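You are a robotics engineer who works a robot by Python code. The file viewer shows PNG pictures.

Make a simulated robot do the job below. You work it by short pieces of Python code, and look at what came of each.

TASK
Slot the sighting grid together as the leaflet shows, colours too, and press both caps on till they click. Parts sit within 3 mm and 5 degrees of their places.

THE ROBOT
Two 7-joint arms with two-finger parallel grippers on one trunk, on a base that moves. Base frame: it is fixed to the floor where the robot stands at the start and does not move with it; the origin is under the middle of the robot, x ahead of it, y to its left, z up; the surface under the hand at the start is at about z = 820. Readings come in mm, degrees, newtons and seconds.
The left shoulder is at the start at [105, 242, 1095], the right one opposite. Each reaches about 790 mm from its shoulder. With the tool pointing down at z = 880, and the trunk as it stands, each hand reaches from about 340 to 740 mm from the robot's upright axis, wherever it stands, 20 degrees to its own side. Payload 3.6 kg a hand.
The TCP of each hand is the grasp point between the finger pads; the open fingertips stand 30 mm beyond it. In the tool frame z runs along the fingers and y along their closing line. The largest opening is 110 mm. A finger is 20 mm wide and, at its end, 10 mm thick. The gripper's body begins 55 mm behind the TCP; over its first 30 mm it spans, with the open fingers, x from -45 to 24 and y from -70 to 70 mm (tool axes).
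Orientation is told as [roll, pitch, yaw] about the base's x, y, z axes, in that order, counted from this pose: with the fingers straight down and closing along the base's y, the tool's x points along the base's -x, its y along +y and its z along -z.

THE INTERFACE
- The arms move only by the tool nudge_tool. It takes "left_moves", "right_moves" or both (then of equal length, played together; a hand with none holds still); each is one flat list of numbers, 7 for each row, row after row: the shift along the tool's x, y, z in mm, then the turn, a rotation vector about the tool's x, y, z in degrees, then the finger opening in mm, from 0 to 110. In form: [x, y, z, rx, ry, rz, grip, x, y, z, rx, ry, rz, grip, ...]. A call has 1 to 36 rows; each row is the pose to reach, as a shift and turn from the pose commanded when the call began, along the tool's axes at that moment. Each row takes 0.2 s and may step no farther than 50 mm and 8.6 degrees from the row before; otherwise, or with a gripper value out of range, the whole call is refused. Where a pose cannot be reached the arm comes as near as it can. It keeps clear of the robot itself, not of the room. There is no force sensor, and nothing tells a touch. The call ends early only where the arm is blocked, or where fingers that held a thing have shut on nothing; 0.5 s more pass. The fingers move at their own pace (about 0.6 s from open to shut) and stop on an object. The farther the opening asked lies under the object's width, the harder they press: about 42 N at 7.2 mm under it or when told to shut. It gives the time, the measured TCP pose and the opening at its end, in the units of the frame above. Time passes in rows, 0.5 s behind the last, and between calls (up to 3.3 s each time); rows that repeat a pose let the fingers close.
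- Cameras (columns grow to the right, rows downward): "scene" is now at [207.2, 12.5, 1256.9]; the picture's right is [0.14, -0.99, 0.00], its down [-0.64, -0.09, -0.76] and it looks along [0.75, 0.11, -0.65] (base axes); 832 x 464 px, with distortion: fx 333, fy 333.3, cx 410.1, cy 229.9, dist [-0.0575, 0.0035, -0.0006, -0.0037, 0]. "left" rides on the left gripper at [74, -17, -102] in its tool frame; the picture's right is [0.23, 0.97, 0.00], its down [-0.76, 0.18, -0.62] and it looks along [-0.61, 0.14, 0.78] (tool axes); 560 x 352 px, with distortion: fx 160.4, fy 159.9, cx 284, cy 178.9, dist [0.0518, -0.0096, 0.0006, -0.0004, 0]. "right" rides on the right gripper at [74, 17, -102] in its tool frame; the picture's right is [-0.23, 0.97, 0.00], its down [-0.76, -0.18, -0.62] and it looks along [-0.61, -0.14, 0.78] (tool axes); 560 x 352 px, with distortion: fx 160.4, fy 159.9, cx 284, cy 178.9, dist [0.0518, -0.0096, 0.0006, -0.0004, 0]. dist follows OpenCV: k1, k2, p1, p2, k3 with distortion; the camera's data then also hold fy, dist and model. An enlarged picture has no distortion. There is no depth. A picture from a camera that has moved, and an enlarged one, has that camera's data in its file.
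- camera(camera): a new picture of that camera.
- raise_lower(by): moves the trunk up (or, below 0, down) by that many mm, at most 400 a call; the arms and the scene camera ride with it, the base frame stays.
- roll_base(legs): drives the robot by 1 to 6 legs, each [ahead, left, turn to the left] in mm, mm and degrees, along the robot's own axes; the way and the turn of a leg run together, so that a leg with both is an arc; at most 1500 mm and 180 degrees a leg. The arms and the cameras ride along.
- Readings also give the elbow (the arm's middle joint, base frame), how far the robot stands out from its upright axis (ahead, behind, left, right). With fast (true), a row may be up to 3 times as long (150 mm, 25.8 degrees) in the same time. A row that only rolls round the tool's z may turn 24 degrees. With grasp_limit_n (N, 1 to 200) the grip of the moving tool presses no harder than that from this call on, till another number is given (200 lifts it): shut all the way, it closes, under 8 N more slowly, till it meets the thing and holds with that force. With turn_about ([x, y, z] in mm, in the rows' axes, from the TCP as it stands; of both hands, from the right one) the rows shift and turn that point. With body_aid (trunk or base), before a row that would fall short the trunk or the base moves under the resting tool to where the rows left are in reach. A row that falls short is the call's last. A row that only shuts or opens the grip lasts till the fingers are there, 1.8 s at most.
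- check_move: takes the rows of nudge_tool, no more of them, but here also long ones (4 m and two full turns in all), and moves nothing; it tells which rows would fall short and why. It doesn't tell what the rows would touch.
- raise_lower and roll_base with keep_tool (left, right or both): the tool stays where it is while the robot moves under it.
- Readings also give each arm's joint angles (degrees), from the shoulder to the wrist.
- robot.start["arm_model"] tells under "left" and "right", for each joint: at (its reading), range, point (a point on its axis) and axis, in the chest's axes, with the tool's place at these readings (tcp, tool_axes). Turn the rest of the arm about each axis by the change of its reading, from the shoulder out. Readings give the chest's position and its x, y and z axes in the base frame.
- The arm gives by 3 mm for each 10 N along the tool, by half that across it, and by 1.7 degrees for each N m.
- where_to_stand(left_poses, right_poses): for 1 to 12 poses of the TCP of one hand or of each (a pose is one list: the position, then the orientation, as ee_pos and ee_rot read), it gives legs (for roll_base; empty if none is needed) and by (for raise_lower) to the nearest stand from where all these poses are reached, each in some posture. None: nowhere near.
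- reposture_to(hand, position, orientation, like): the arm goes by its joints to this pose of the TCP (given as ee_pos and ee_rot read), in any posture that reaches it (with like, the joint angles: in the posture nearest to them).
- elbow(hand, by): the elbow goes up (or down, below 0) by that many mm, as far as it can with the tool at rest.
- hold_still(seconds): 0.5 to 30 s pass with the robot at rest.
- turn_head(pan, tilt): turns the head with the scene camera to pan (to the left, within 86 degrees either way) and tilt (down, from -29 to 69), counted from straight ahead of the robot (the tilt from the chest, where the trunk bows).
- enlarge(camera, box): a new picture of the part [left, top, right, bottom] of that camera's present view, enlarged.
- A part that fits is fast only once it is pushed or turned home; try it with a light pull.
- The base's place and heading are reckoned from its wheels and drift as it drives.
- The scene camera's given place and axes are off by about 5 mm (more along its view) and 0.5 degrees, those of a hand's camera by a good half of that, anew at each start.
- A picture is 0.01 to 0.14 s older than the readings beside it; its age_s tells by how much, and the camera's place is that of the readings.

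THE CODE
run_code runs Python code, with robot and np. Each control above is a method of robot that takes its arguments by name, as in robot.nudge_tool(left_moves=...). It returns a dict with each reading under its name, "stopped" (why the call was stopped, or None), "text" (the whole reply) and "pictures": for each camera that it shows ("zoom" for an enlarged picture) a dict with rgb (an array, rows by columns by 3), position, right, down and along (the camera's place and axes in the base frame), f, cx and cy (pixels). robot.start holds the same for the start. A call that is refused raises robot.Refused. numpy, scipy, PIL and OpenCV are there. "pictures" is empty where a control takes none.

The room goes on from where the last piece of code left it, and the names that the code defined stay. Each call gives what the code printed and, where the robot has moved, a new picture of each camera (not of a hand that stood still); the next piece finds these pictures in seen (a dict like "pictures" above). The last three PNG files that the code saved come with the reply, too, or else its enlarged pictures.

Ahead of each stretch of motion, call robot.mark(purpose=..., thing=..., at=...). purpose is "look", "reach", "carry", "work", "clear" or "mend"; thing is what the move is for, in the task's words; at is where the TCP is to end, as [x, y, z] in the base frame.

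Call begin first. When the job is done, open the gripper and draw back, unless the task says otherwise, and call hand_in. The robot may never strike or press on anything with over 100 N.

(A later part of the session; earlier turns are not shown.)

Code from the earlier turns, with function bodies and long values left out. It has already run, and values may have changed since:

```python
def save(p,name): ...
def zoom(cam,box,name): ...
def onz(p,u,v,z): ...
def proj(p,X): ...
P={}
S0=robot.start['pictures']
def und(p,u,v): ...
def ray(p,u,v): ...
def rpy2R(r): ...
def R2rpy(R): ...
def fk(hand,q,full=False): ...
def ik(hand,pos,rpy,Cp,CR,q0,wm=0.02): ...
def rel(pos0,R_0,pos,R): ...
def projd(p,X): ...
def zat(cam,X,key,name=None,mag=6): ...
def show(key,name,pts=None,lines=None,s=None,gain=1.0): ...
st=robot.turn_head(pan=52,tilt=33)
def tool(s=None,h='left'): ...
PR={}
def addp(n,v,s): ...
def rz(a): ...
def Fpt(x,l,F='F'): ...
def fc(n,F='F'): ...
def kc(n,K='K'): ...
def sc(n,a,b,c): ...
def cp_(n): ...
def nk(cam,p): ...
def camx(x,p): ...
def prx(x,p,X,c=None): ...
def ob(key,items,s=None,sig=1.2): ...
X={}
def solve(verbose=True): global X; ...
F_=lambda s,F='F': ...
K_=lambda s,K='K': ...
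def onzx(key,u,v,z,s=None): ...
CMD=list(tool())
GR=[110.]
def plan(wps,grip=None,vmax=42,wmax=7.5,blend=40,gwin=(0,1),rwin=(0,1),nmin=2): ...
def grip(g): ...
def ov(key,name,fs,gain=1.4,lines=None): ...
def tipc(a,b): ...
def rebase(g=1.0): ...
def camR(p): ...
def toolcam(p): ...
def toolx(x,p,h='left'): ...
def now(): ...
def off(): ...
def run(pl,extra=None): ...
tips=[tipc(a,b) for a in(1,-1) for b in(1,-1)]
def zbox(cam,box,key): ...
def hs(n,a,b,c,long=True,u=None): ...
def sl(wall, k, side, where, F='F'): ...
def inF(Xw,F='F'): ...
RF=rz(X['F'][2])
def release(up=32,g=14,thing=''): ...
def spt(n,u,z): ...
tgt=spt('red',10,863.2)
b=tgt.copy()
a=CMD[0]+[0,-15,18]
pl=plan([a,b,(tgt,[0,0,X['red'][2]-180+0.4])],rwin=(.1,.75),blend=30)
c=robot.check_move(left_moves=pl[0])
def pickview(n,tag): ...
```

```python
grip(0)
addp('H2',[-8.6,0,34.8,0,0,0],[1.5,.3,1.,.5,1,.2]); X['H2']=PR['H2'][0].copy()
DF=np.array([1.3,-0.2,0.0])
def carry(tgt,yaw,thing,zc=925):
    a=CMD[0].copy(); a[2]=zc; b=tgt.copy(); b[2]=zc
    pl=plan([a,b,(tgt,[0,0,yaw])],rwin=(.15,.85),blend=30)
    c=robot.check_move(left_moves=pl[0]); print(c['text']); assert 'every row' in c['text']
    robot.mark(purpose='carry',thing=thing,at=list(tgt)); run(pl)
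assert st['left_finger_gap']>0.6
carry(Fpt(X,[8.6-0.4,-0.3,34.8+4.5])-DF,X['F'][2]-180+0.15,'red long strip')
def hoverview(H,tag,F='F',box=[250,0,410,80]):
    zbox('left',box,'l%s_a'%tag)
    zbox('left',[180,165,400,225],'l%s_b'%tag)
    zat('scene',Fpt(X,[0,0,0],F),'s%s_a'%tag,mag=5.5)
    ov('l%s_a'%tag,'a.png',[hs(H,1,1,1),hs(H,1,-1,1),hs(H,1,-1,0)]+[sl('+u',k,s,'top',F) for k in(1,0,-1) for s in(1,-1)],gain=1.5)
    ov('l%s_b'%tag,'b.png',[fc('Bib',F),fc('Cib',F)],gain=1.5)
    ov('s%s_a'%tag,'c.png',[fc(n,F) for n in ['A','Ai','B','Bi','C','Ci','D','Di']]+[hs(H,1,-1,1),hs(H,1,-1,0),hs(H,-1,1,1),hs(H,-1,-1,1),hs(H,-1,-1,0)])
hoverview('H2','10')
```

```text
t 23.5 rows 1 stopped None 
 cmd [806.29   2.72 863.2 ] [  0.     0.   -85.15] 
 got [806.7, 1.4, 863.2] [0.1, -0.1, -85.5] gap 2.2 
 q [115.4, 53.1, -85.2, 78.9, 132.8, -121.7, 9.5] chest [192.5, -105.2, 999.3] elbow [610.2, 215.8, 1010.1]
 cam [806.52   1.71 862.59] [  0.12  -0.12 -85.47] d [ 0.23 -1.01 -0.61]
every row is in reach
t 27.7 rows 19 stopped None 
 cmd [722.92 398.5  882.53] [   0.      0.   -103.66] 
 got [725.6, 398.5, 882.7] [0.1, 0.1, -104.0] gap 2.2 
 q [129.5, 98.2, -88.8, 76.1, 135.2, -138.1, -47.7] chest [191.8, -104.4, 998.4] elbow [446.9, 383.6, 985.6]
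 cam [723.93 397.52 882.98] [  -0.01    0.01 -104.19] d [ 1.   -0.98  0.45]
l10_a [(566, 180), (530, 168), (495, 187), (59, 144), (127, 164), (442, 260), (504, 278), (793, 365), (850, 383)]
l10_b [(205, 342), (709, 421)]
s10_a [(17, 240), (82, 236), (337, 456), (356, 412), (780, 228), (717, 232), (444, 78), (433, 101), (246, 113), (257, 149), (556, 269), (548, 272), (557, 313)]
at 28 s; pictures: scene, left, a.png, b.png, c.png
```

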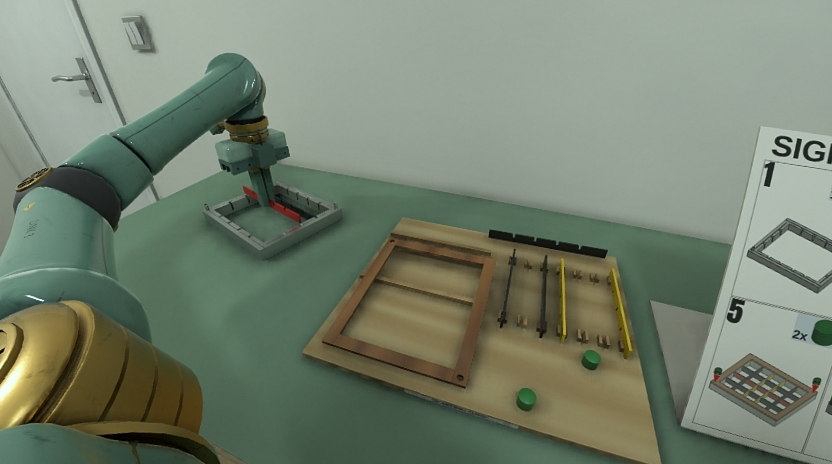

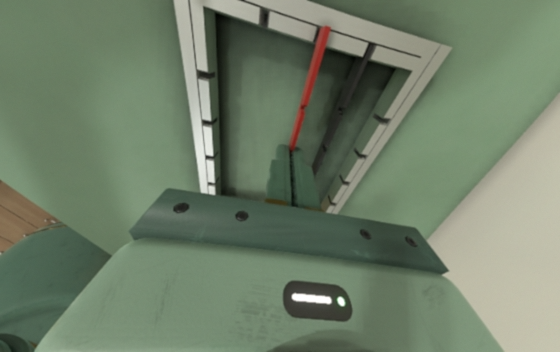

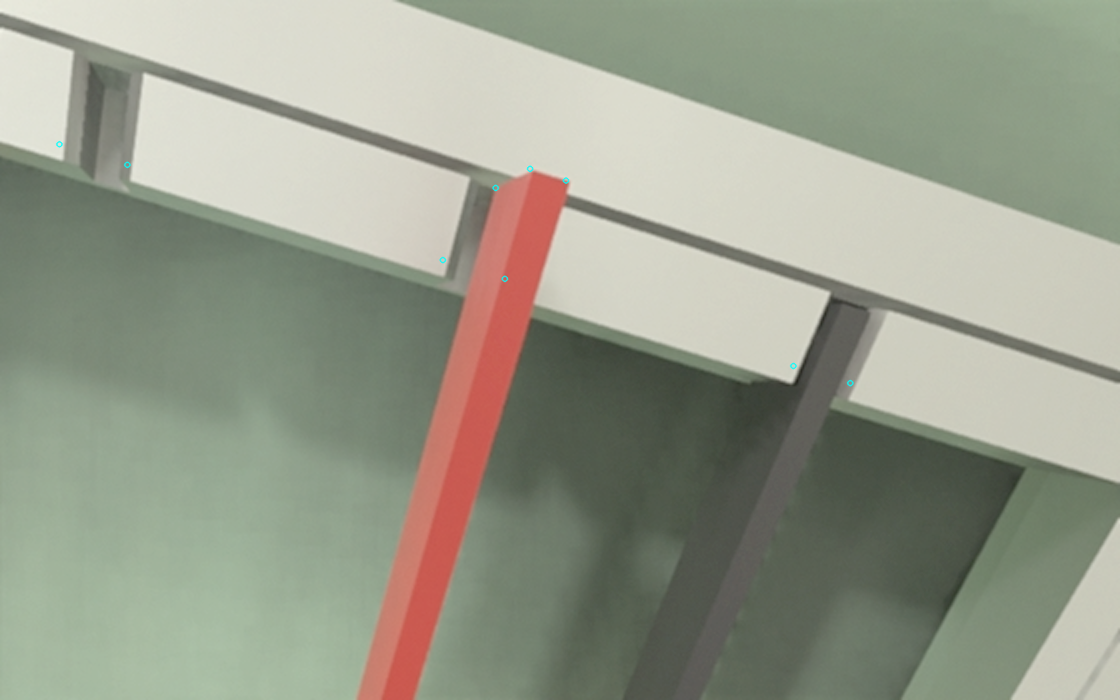

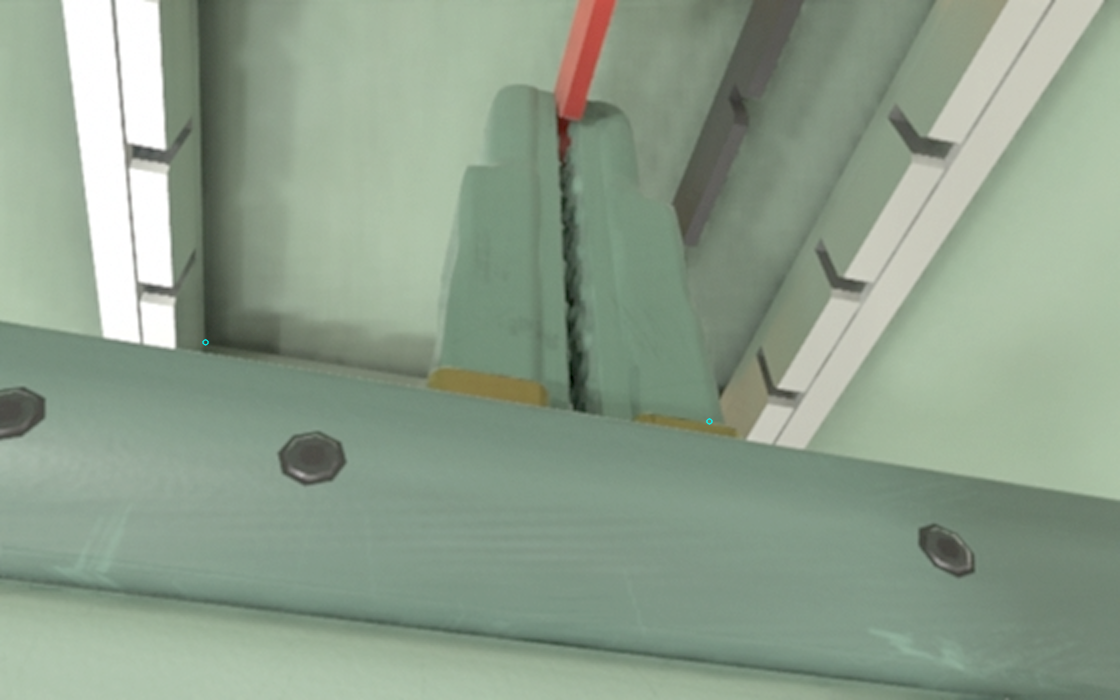

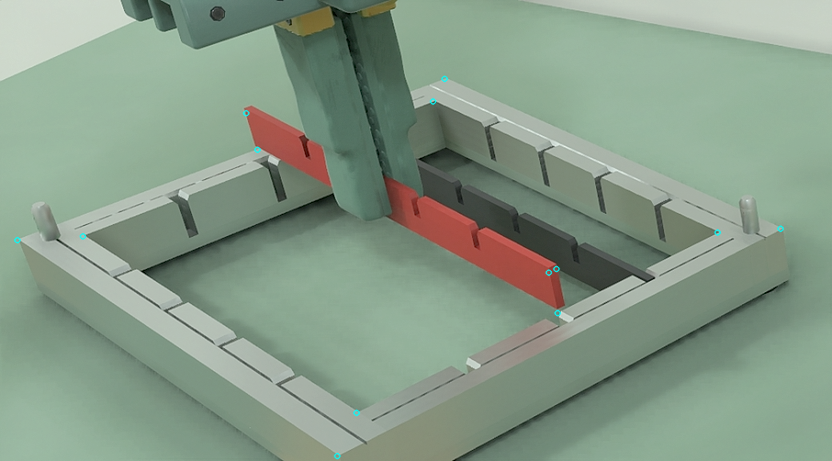

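```python
def newF(n,old,s=[.7,.7,.3]): addp(n,X[old].copy(),s); X[n]=X[old].copy()
def fixnoise():
    for n in PR:
        if n.startswith('n_left'): PR[n]=(PR[n][0],np.array([.6,.6,.6,.1,.1,.1]))
        if n.startswith('n_scene') and n!='n_scene_3.8': PR[n]=(PR[n][0],np.array([.4,.4,.4,.06,.06,.06]))
newF('F2','F')
ob('l10_a',[(hs('H2',1,1,1),571,183),(hs('H2',1,-1,1),534,171),(hs('H2',1,-1,0),496,189),(sl('+u',1,1,'top','F2'),62,161),(sl('+u',1,-1,'top','F2'),130,180),(sl('+u',0,1,'top','F2'),444,277),(sl('+u',-1,1,'top','F2'),793,384),(sl('+u',-1,-1,'top','F2'),850,400),(fc('Dib','F2'),1026,468)])
ob('l10_b',[(sl('+v',-.5,1,'top','F2'),166,151),(sl('+v',-1.5,1,'top','F2'),172,288),(sl('-v',.5,1,'top','F2'),927,137),(sl('-v',-.5,1,'top','F2'),841,278),(sl('-v',-1.5,1,'top','F2'),776,389)])
ob('s10_a',F_('A 18 240,Ai 83 236,B 338 456,Bi 357 412,C 781 228,Ci 718 232,D 445 78,Di 434 101','F2')+[(hs('H2',1,-1,1),245,107),(hs('H2',1,-1,0),257,145),(hs('H2',-1,1,1),557,263),(hs('H2',-1,-1,1),549,266),(hs('H2',-1,-1,0),558,308)])
fixnoise(); solve(['F','F2','H2','zt','n_left_27.7','Sd'])
def ends(H,key,F,long=True):
    e=np.array([inF(hs(H,a,0,0,long)(X,P[key]),F) for a in(1,-1)]); print('ends',e); return e
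e=ends('H2','l10_a','F2')
```

```text
rms 0.62
  out 2 fr_a (127.0, 240.0) [-2.9  -0.88]
  out 8 fr_b (722.0, 241.0) [ 1.33 -2.72]
  out 72 h1_e (294.0, 221.0) [-4.41 -1.48]
F [721.91 390.4   76.19] +- [0.49 0.51 0.09]
F2 [721.94 389.7   76.07] +- [0.43 0.44 0.1 ]
H2 [-8.94  0.2  33.67  0.25  0.05 -0.1 ] +- [0.28 0.2  0.62 0.42 0.17 0.11]
zt [820.92] +- [0.68]
n_left_27.7 [ 0.12  0.45 -0.07 -0.01  0.04  0.07] +- [0.43 0.43 0.4  0.09 0.09 0.08]
Sd [193.06 156.58   2.95  15.7 ] +- [0.39 0.42 0.11 0.14]
ends [[ 96.11  -0.35   6.49]
 [-96.94  -0.06   6.34]]
at 28 s; pictures: none, as the robot has not moved
```

```python
def enter(e,F,goal,thing,depth=5.0,long=True):
    RF=rz(X[F][2]); d=e[0]-e[1]
    dy=-np.degrees(np.arctan(d[1]/d[0])) if long else np.degrees(np.arctan(d[0]/d[1]))
    c=e.mean(0); tcp=inF(toolx(X,{'st':st})[0],F)
    c2=tcp+rz(dy)@(c-tcp); cor=np.array(goal)-c2[:2]; print('corr',cor,dy)
    a=CMD[0]+RF@np.r_[cor,-max(.5,c[2]-3.5)]; b=CMD[0]+RF@np.r_[cor,-c[2]-depth]
    robot.mark(purpose='carry',thing=thing,at=list(CMD[0]+RF@np.r_[cor,-c[2]-16]))
    run(plan([a,(b,rz(dy)@CMD[1])],vmax=4.5,blend=1))
enter(e,'F2',[0,0],'red long strip')
hoverview('H2','11','F2'); e=ends('H2','l11_a','F2')
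```

```text
corr [0.41 0.22] 0.08482292902564606
t 28.7 rows 4 stopped None 
 cmd [722.81 398.95 871.12] [   0.      0.   -103.58] 
 got [724.6, 398.1, 870.0] [0.1, 0.1, -104.0] gap 2.2 
 q [129.0, 98.8, -90.5, 76.5, 133.1, -134.2, -50.3] chest [192.0, -104.2, 998.3] elbow [445.0, 386.9, 988.1]
 cam [724.07 398.89 870.1 ] [  -0.06   -0.01 -103.93] d [ 1.26 -0.06 -1.02]
l11_a [(571, 183), (534, 171), (498, 190), (47, 157), (121, 180), (465, 286), (532, 307), (844, 403), (904, 422)]
l11_b [(189, 380), (713, 461)]
s11_a [(13, 239), (79, 235), (334, 457), (354, 414), (781, 228), (718, 232), (443, 77), (431, 100), (247, 137), (258, 174), (560, 296), (553, 300), (561, 340)]
ends [[ 97.01   0.15  -6.33]
 [-96.04  -0.2   -6.46]]
at 29 s; pictures: scene, left, a.png, b.png, c.png
```

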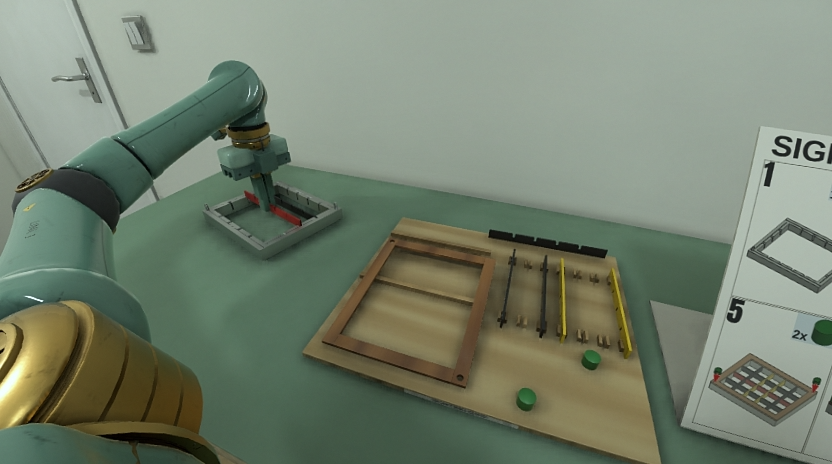

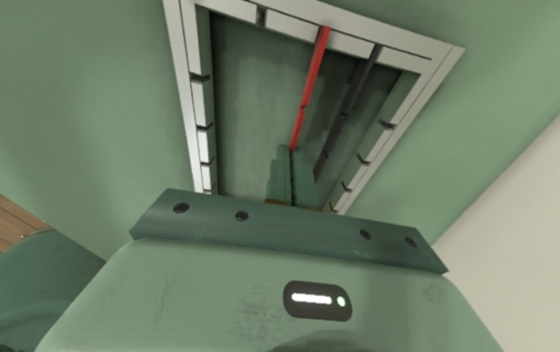

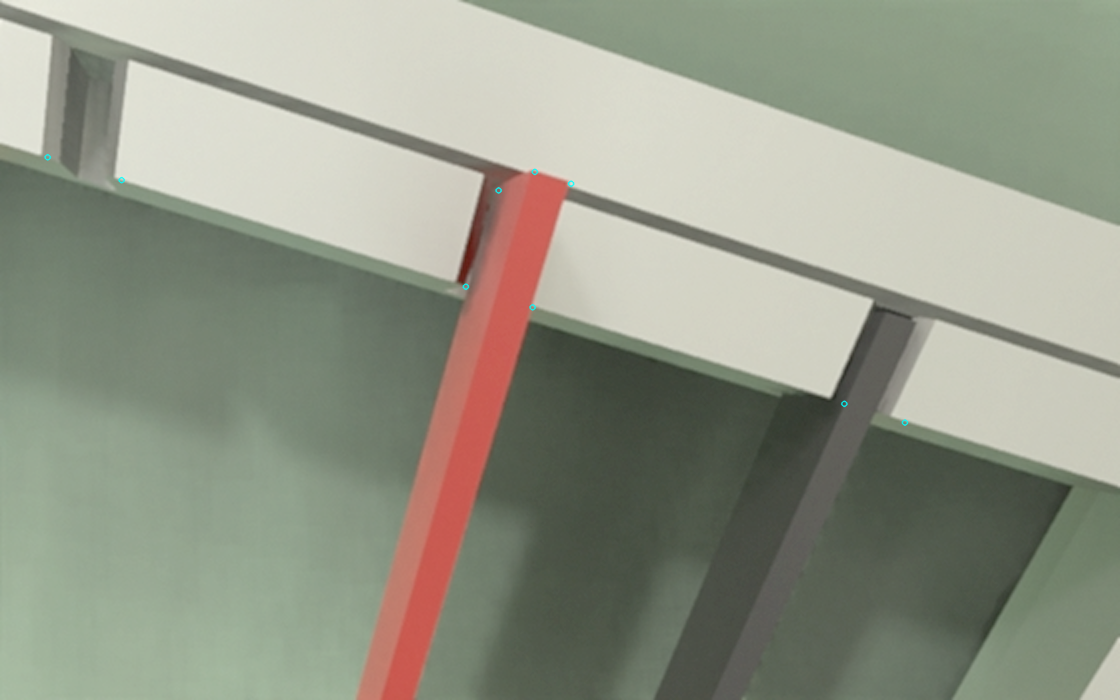

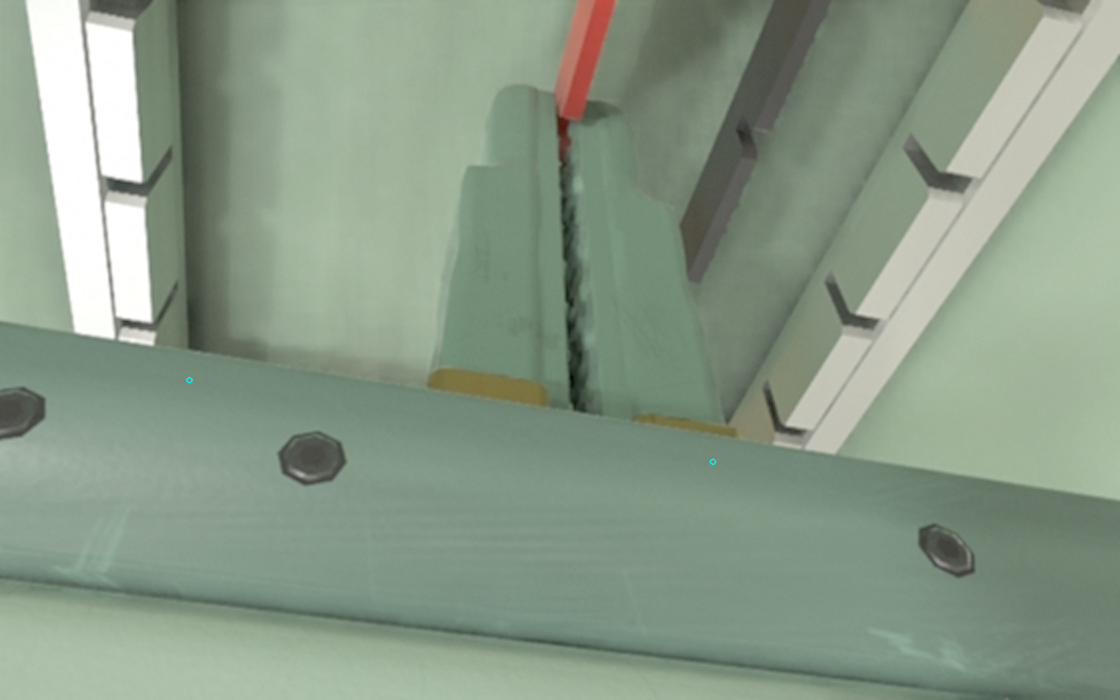

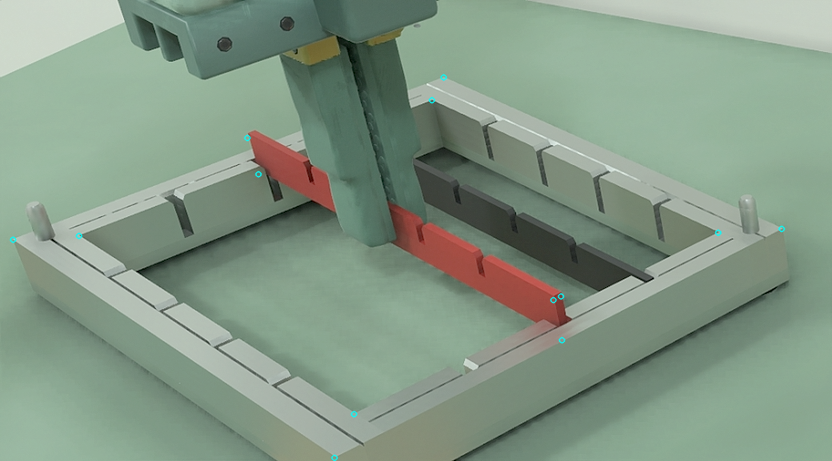

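```python
print('back edge',onzx('t2_b',330,1,821),onzx('t2_b',830,87,821))
run(plan([(CMD[0]+[0,0,-10.8],None)],vmax=5))
release(thing='red long strip',up=36)
zat('scene',Fpt(X,[0,0,-5]),'s12_a',mag=5.5)
ov('s12_a','a.png',[fc(n,'F2') for n in ['A','Ai','B','Bi','C','Ci','D']])
def reach(tgt,yaw,thing,g=None,zc=915):
    b=tgt.copy(); b[2]=zc; a=CMD[0]+[0,-15,0]; a[2]=max(zc,a[2]+10)
    pl=plan([a,b,(tgt,yaw if np.ndim(yaw) else [0,0,yaw])],rwin=(.05,.8),blend=30,grip=g,gwin=(.1,.6))
    c=robot.check_move(left_moves=pl[0]); print(c['text']); assert 'every row' in c['text']
    robot.mark(purpose='reach',thing=thing,at=list(tgt)); run(pl)
reach(spt('b2',1,862.8),X['b2'][2]-180+.4,'black long strip')
pickview('b2','13')
```

```text
back edge [981.47 -89.4  821.  ] [ 988.42 -248.83  821.  ]
t 29.9 rows 4 stopped None 
 cmd [722.81 398.95 860.32] [   0.      0.   -103.58] 
 got [724.0, 399.0, 861.3] [0.1, 0.1, -103.9] gap 2.2 
 q [128.5, 99.2, -92.0, 76.7, 131.4, -130.9, -52.4] chest [191.6, -104.4, 998.4] elbow [442.7, 389.6, 985.1]
 cam [724.07 398.74 861.66] [  -0.07    0.01 -104.  ] d [ 1.25 -0.21  1.35]
t 31.3 rows 3 stopped None 
 cmd [722.81 398.95 896.32] [   0.      0.   -103.58] 
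 got [724.5, 397.8, 897.2] [0.1, 0.1, -103.9] gap 13.9 
 q [127.3, 97.4, -84.5, 75.3, 138.0, -142.5, -44.7] chest [191.8, -104.4, 998.4] elbow [448.0, 387.4, 989.3]
 cam [723.91 398.5  896.19] [  -0.07   -0.01 -103.89] d [ 1.09 -0.45 -0.13]
s12_a [(12, 228), (78, 225), (334, 446), (353, 403), (781, 218), (717, 221), (443, 66)]
every row is in reach
t 36.1 rows 22 stopped None 
 cmd [ 832.02 -109.78  862.8 ] [  0.    0.  -84.3] 
 got [830.5, -112.2, 862.6] [-0.1, -0.1, -84.7] gap 13.9 
 q [116.2, 31.4, -86.7, 56.1, 131.2, -120.0, 8.1] chest [192.6, -105.5, 997.0] elbow [633.1, 96.8, 1019.6]
 cam [ 830.63 -110.81  863.38] [ -0.12  -0.17 -84.74] d [-1.39 -1.03  0.58]
l13_b [(640, 448), (508, 420), (594, 592), (472, 568)]
s13_a [(351, 232), (350, 260), (422, 244), (423, 273), (60, 157), (764, 279)]
tcp in strip axes [ 0.1   1.48 35.19] yaw diff -0.03489944135131395
at 36 s; pictures: scene, left, a.png, b.png, c.png
```

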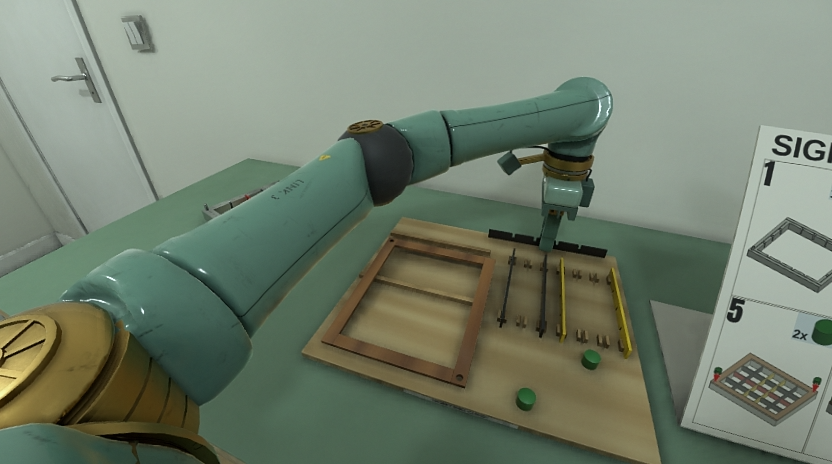

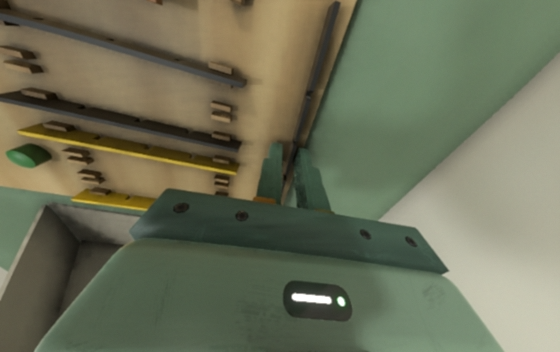

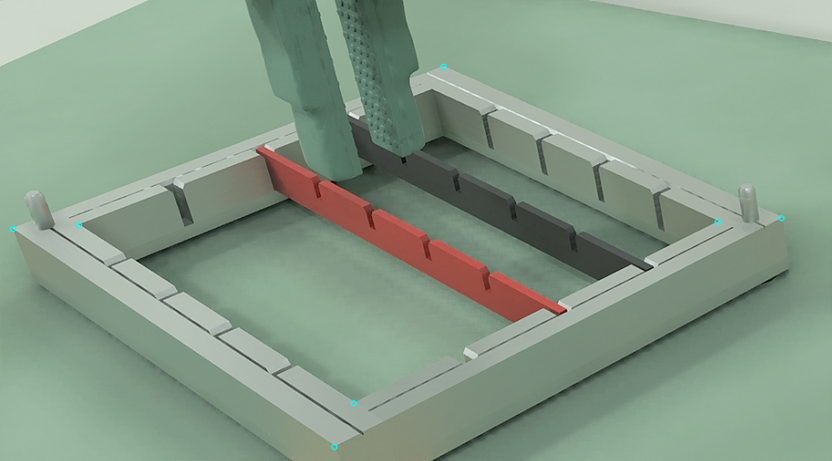

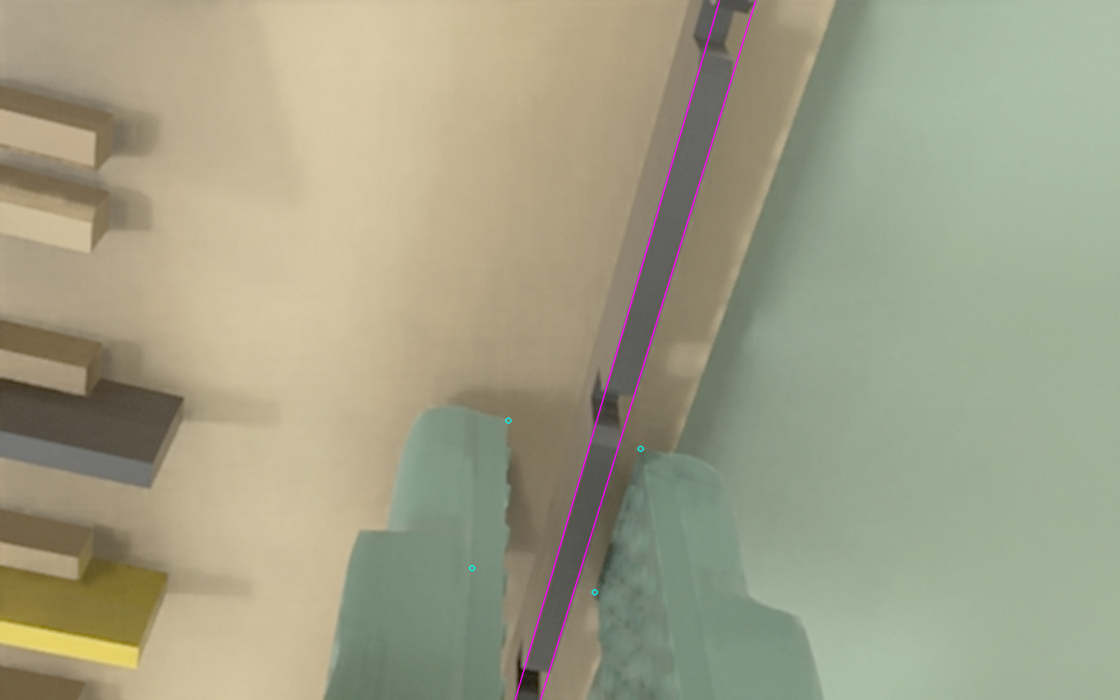

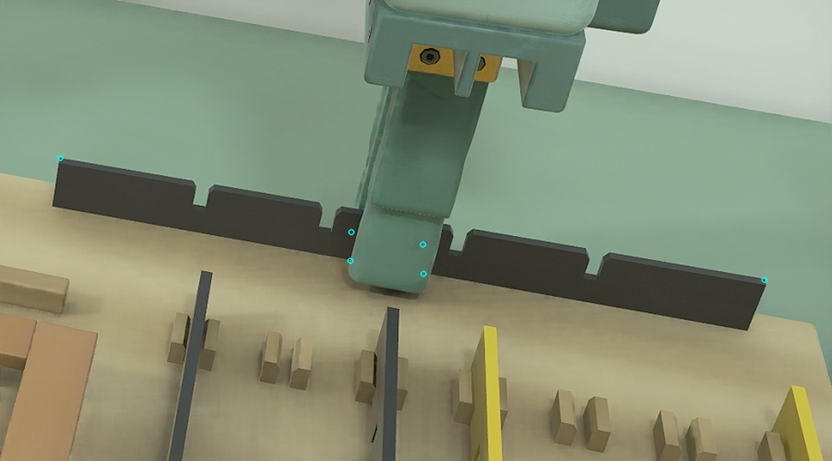

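```python
def gripc(g,d):
    t=CMD[0]+d; run((list(map(float,CMD[1].T@d))+[0.,0,0,float(g)],t,CMD[1],g),extra=g)
gripc(0,rz(X['b2'][2])@[0,-1.1,0])
assert st['left_finger_gap']>0.6
addp('H3',[-0.1,0,34.5,0,0,0],[1.5,.3,1.,.5,1,.2]); X['H3']=PR['H3'][0].copy()
DF=np.array([1.2,-0.5,0.0])
carry(Fpt(X,[0.1,36,34.5+4.5],'F2')-DF,X['F2'][2]-180+0.35,'black long strip')
hoverview('H3','14','F2',box=[270,0,430,80])
```

```text
t 36.6 rows 2 stopped None 
 cmd [ 833.11 -109.68  862.8 ] [  0.    0.  -84.3] 
 got [832.2, -110.1, 862.3] [-0.1, -0.1, -84.7] gap 1.9 
 q [116.2, 31.2, -86.6, 55.4, 131.2, -120.2, 7.7] chest [192.7, -105.5, 997.0] elbow [633.1, 96.3, 1016.0]
 cam [ 832.44 -110.68  863.56] [ -0.15   0.07 -84.73] d [-0.67 -1.    0.76]
every row is in reach
t 41.5 rows 23 stopped None 
 cmd [685.82 398.96 881.83] [   0.      0.   -103.58] 
 got [687.7, 400.0, 882.4] [0.0, 0.0, -103.8] gap 1.9 
 q [120.7, 105.2, -81.3, 85.1, 138.1, -137.5, -45.5] chest [192.7, -104.9, 998.6] elbow [410.6, 403.2, 986.7]
 cam [687.69 399.42 883.  ] [  -0.02   -0.16 -103.92] d [1.87 0.46 1.18]
l14_a [(477, 23), (438, 9), (395, 50), (331, 172), (395, 193), (695, 290), (753, 309), (1027, 398), (1081, 415)]
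l14_b [(338, 344), (828, 425)]
s14_a [(14, 241), (80, 237), (335, 459), (354, 415), (782, 230), (718, 233), (444, 78), (432, 101), (146, 144), (160, 182), (457, 310), (449, 314), (460, 356)]
at 42 s; pictures: scene, left, a.png, b.png, c.png
```

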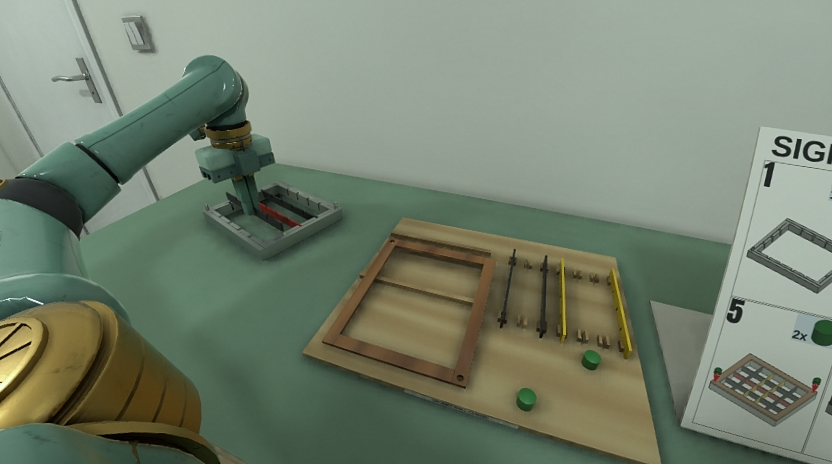

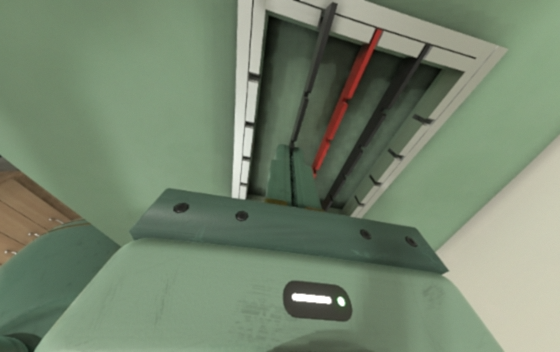

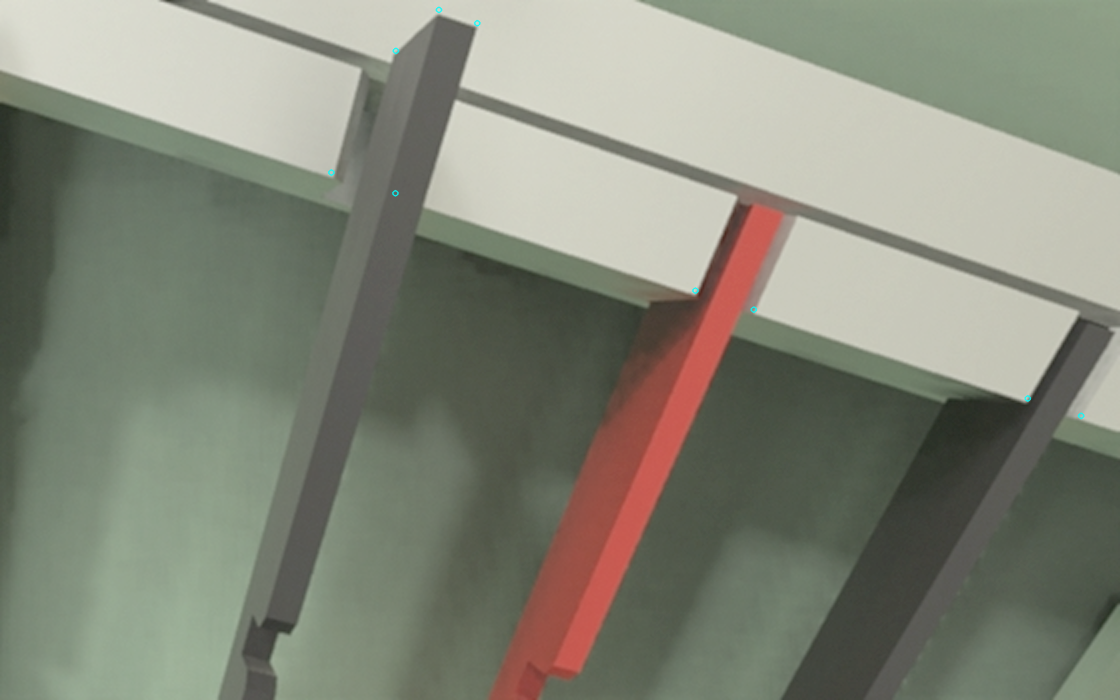

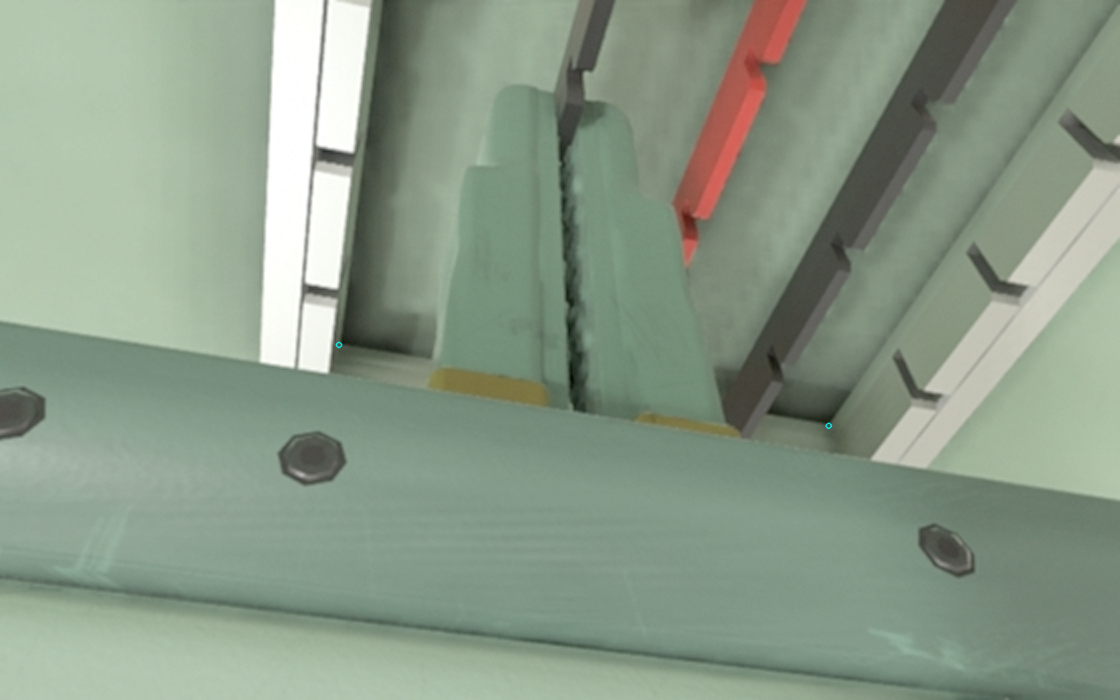

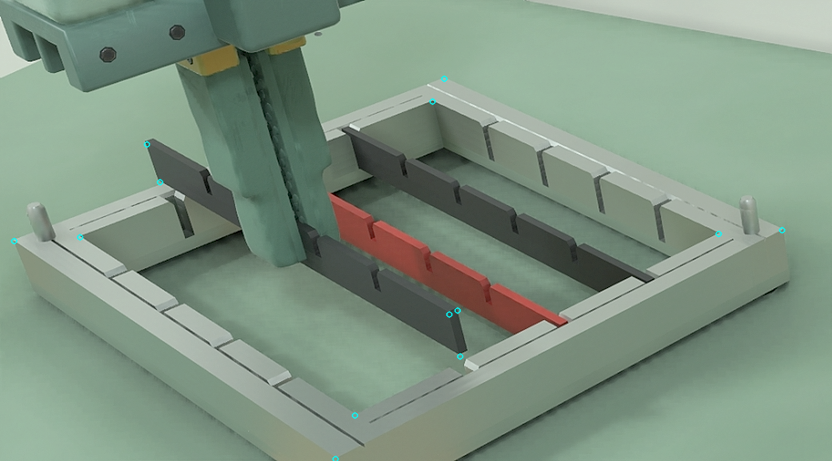

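```python
ob('l14_a',[(hs('H3',1,1,1),477,27),(hs('H3',1,-1,1),439,14),(hs('H3',1,-1,0),395,55),(sl('+u',1,1,'top','F2'),334,177),(sl('+u',0,1,'top','F2'),696,293),(sl('+u',0,-1,'top','F2'),754,311),(sl('+u',-1,1,'top','F2'),1025,400),(sl('+u',-1,-1,'top','F2'),1078,417)])
ob('l14_b',F_('Bib 340 344,Cib 829 424','F2')+[(sl('-v',-.5,1,'top','F2'),1006,281),(sl('-v',-1.5,1,'top','F2'),922,390)])
ob('s14_a',F_('A 15 241,Ai 80 237,Bi 354 414,C 782 230,Ci 718 233,D 444 78,Di 432 101','F2')+[(hs('H3',1,-1,1),145,140),(hs('H3',1,-1,0),159,179),(hs('H3',-1,1,1),456,306),(hs('H3',-1,-1,1),448,310),(hs('H3',-1,-1,0),460,353)])
fixnoise(); solve(['F2','H3','zt','n_left_41.5','Sd'])
e=ends('H3','l14_a','F2')
enter(e,'F2',[0,X['slot'][0]],'black long strip')
hoverview('H3','15','F2',box=[270,0,430,80]); e=ends('H3','l15_a','F2')
```

```text
rms 0.6
  out 2 fr_a (127.0, 240.0) [-2.88 -0.89]
  out 8 fr_b (722.0, 241.0) [ 1.29 -2.73]
  out 72 h1_e (294.0, 221.0) [-4.41 -1.48]
F2 [722.04 389.68  76.05] +- [0.36 0.38 0.09]
H3 [-0.49  0.04 33.81 -0.05 -0.01 -0.04] +- [0.29 0.2  0.59 0.41 0.16 0.11]
zt [820.63] +- [0.6]
n_left_41.5 [-0.15  0.15  0.41  0.   -0.01  0.01] +- [0.36 0.35 0.39 0.09 0.09 0.07]
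Sd [193.05 156.53   2.92  15.76] +- [0.38 0.41 0.1  0.13]
ends [[ 97.23  35.96   6.79]
 [-95.82  35.71   7.36]]
corr [-0.7   0.13] -0.074047338025173
t 42.7 rows 4 stopped None 
 cmd [685.52 398.31 869.75] [   0.      0.   -103.65] 
 got [687.1, 398.3, 869.0] [0.1, 0.0, -103.8] gap 1.9 
 q [121.3, 106.0, -83.9, 86.2, 135.5, -133.5, -47.9] chest [192.6, -104.9, 998.6] elbow [407.6, 399.9, 984.9]
 cam [687.09 399.99 869.79] [   0.07   -0.21 -103.8 ] d [1.56 1.68 0.05]
l15_a [(477, 27), (439, 14), (396, 55), (366, 166), (436, 189), (764, 297), (827, 318), (1123, 416), (1180, 434)]
l15_b [(331, 381), (842, 462)]
s15_a [(18, 238), (84, 234), (336, 453), (355, 410), (778, 227), (715, 231), (444, 77), (432, 100), (157, 172), (170, 209), (464, 339), (456, 343), (466, 384)]
ends [[ 97.5   36.63  -6.92]
 [-95.55  36.02  -6.17]]
at 43 s; pictures: scene, left, a.png, b.png, c.png
```

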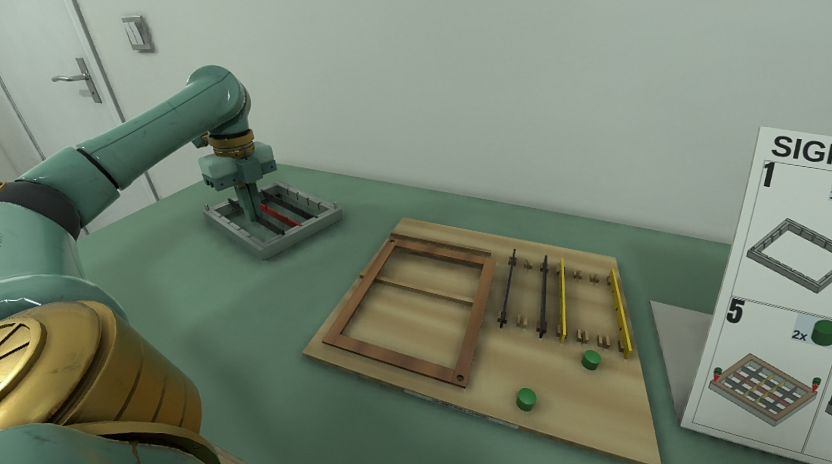

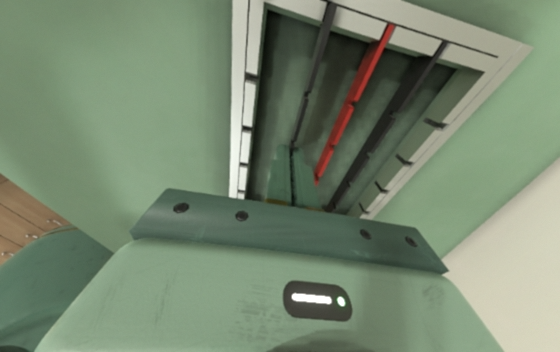

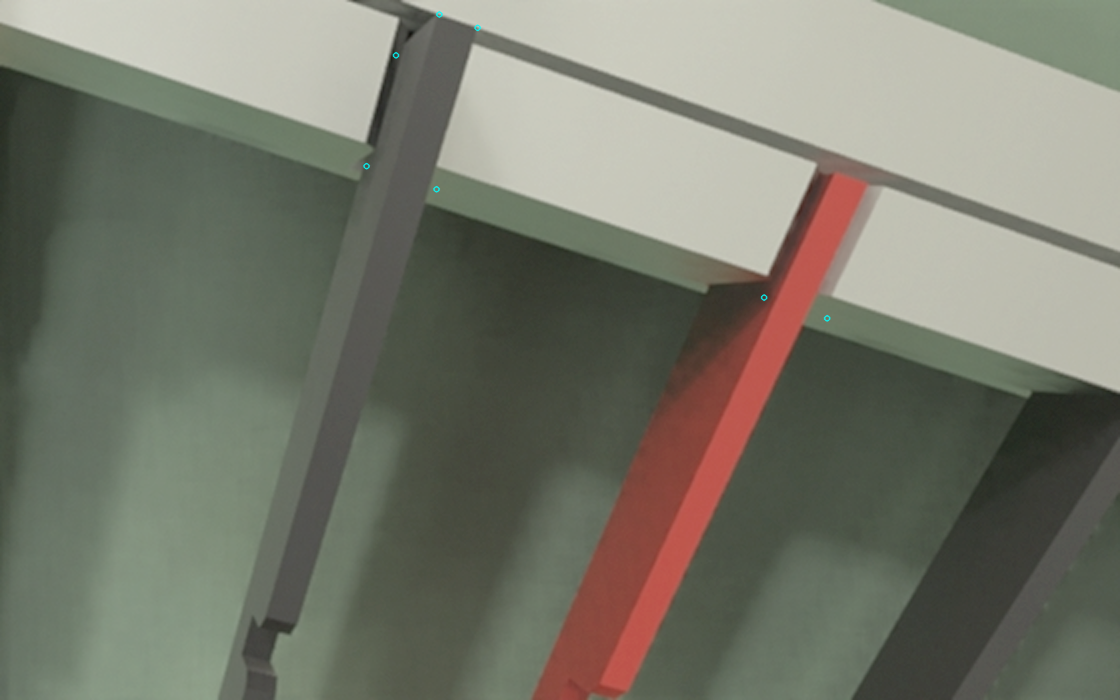

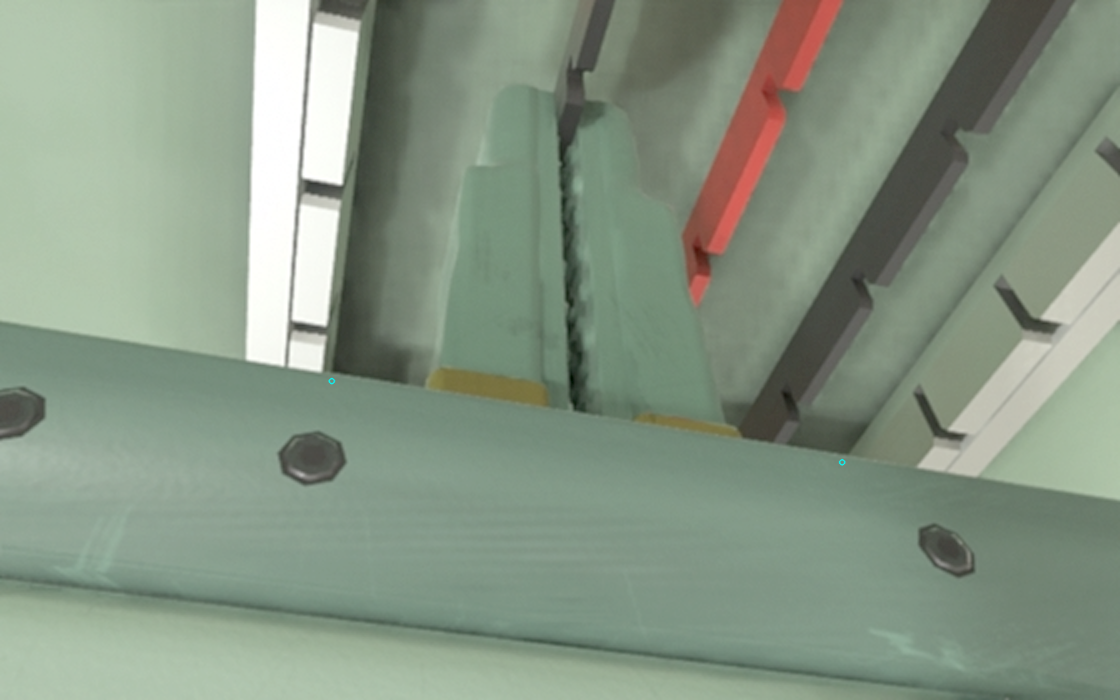

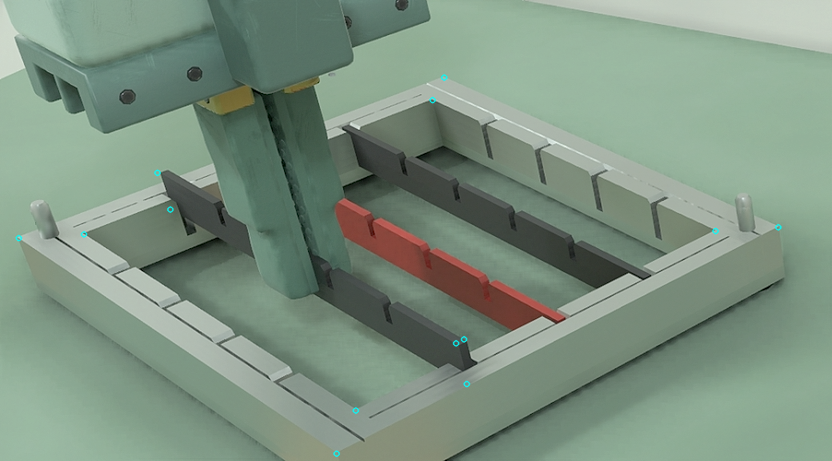

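```python
run(plan([(CMD[0]+[0,0,-10.6],None)],vmax=5))
release(thing='black long strip',up=36)
zat('scene',Fpt(X,[0,0,-5]),'s16_a',mag=5.5)
ov('s16_a','a.png',[fc(n,'F2') for n in ['A','Ai','B','Bi','C','Ci','D']])
def tri(obs):
    A=np.zeros((3,3));b=np.zeros(3)
    for p,u,v in obs:
        o,d=ray(p,u,v); o=o+camR(p)@X['scene'][:3]; M=np.eye(3)-np.outer(d,d); A+=M; b+=M@o
    return np.linalg.solve(A,b)
sc_=robot.camera(camera='scene')['pictures']['scene']
print('leaflet BL',onz(sc_,681,428,821),'foot',onz(sc_,650,302,821),'TL',tri([(S0['scene'],651,110),(sc_,759,127)]))
DT=np.array([-0.3,-1.2,0.2])
reach(spt('c1',-18,862.8)-DT,X['c1'][2]+.3,'black cross strip')
pickview('c1','17')
```

```text
t 43.8 rows 4 stopped None 
 cmd [685.52 398.31 859.15] [   0.      0.   -103.65] 
 got [687.4, 397.5, 860.5] [0.1, 0.1, -103.8] gap 1.9 
 q [121.5, 106.3, -85.9, 86.5, 133.6, -130.5, -49.7] chest [190.9, -106.0, 1000.5] elbow [404.5, 402.1, 982.3]
 cam [687.32 398.76 860.2 ] [   0.1    -0.05 -103.78] d [1.79 0.45 1.05]
t 45.0 rows 3 stopped None 
 cmd [685.52 398.31 895.15] [   0.      0.   -103.65] 
 got [688.3, 397.1, 894.0] [0.2, -0.2, -103.8] gap 14.0 
 q [117.6, 104.5, -77.1, 84.8, 140.2, -139.6, -43.5] chest [191.4, -105.9, 1000.4] elbow [412.0, 401.0, 993.0]
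 cam [690.07 397.8  894.34] [   0.17   -0.07 -103.84] d [ 4.55 -0.51 -0.81]
s16_a [(18, 226), (84, 223), (336, 442), (356, 399), (778, 216), (716, 219), (444, 66)]
leaflet BL [ 574.92 -275.72  821.  ] foot [ 767.37 -266.65  821.  ] TL [ 692.74 -254.99 1093.22]
every row is in reach
t 51.7 rows 31 stopped None 
 cmd [687.18 -71.5  862.6 ] [0.   0.   4.63] 
 got [686.4, -70.4, 862.7] [-0.2, -0.1, 4.4] gap 14.0 
 q [108.2, 51.0, -74.9, 105.5, 137.6, -128.8, 132.0] chest [191.4, -106.1, 1000.3] elbow [615.2, 202.8, 986.2]
 cam [687.36 -71.42 861.59] [-0.09 -0.16  4.39] d [ 0.17  0.08 -1.01]
l17_b [(641, 448), (508, 420), (595, 592), (471, 568)]
s17_a [(348, 276), (414, 292), (358, 221), (423, 236), (443, -4), (374, 405)]
tcp in strip axes [-17.43   1.24  33.73] yaw diff 0.06015667517712586
at 52 s; pictures: scene, left, a.png, b.png, c.png
```

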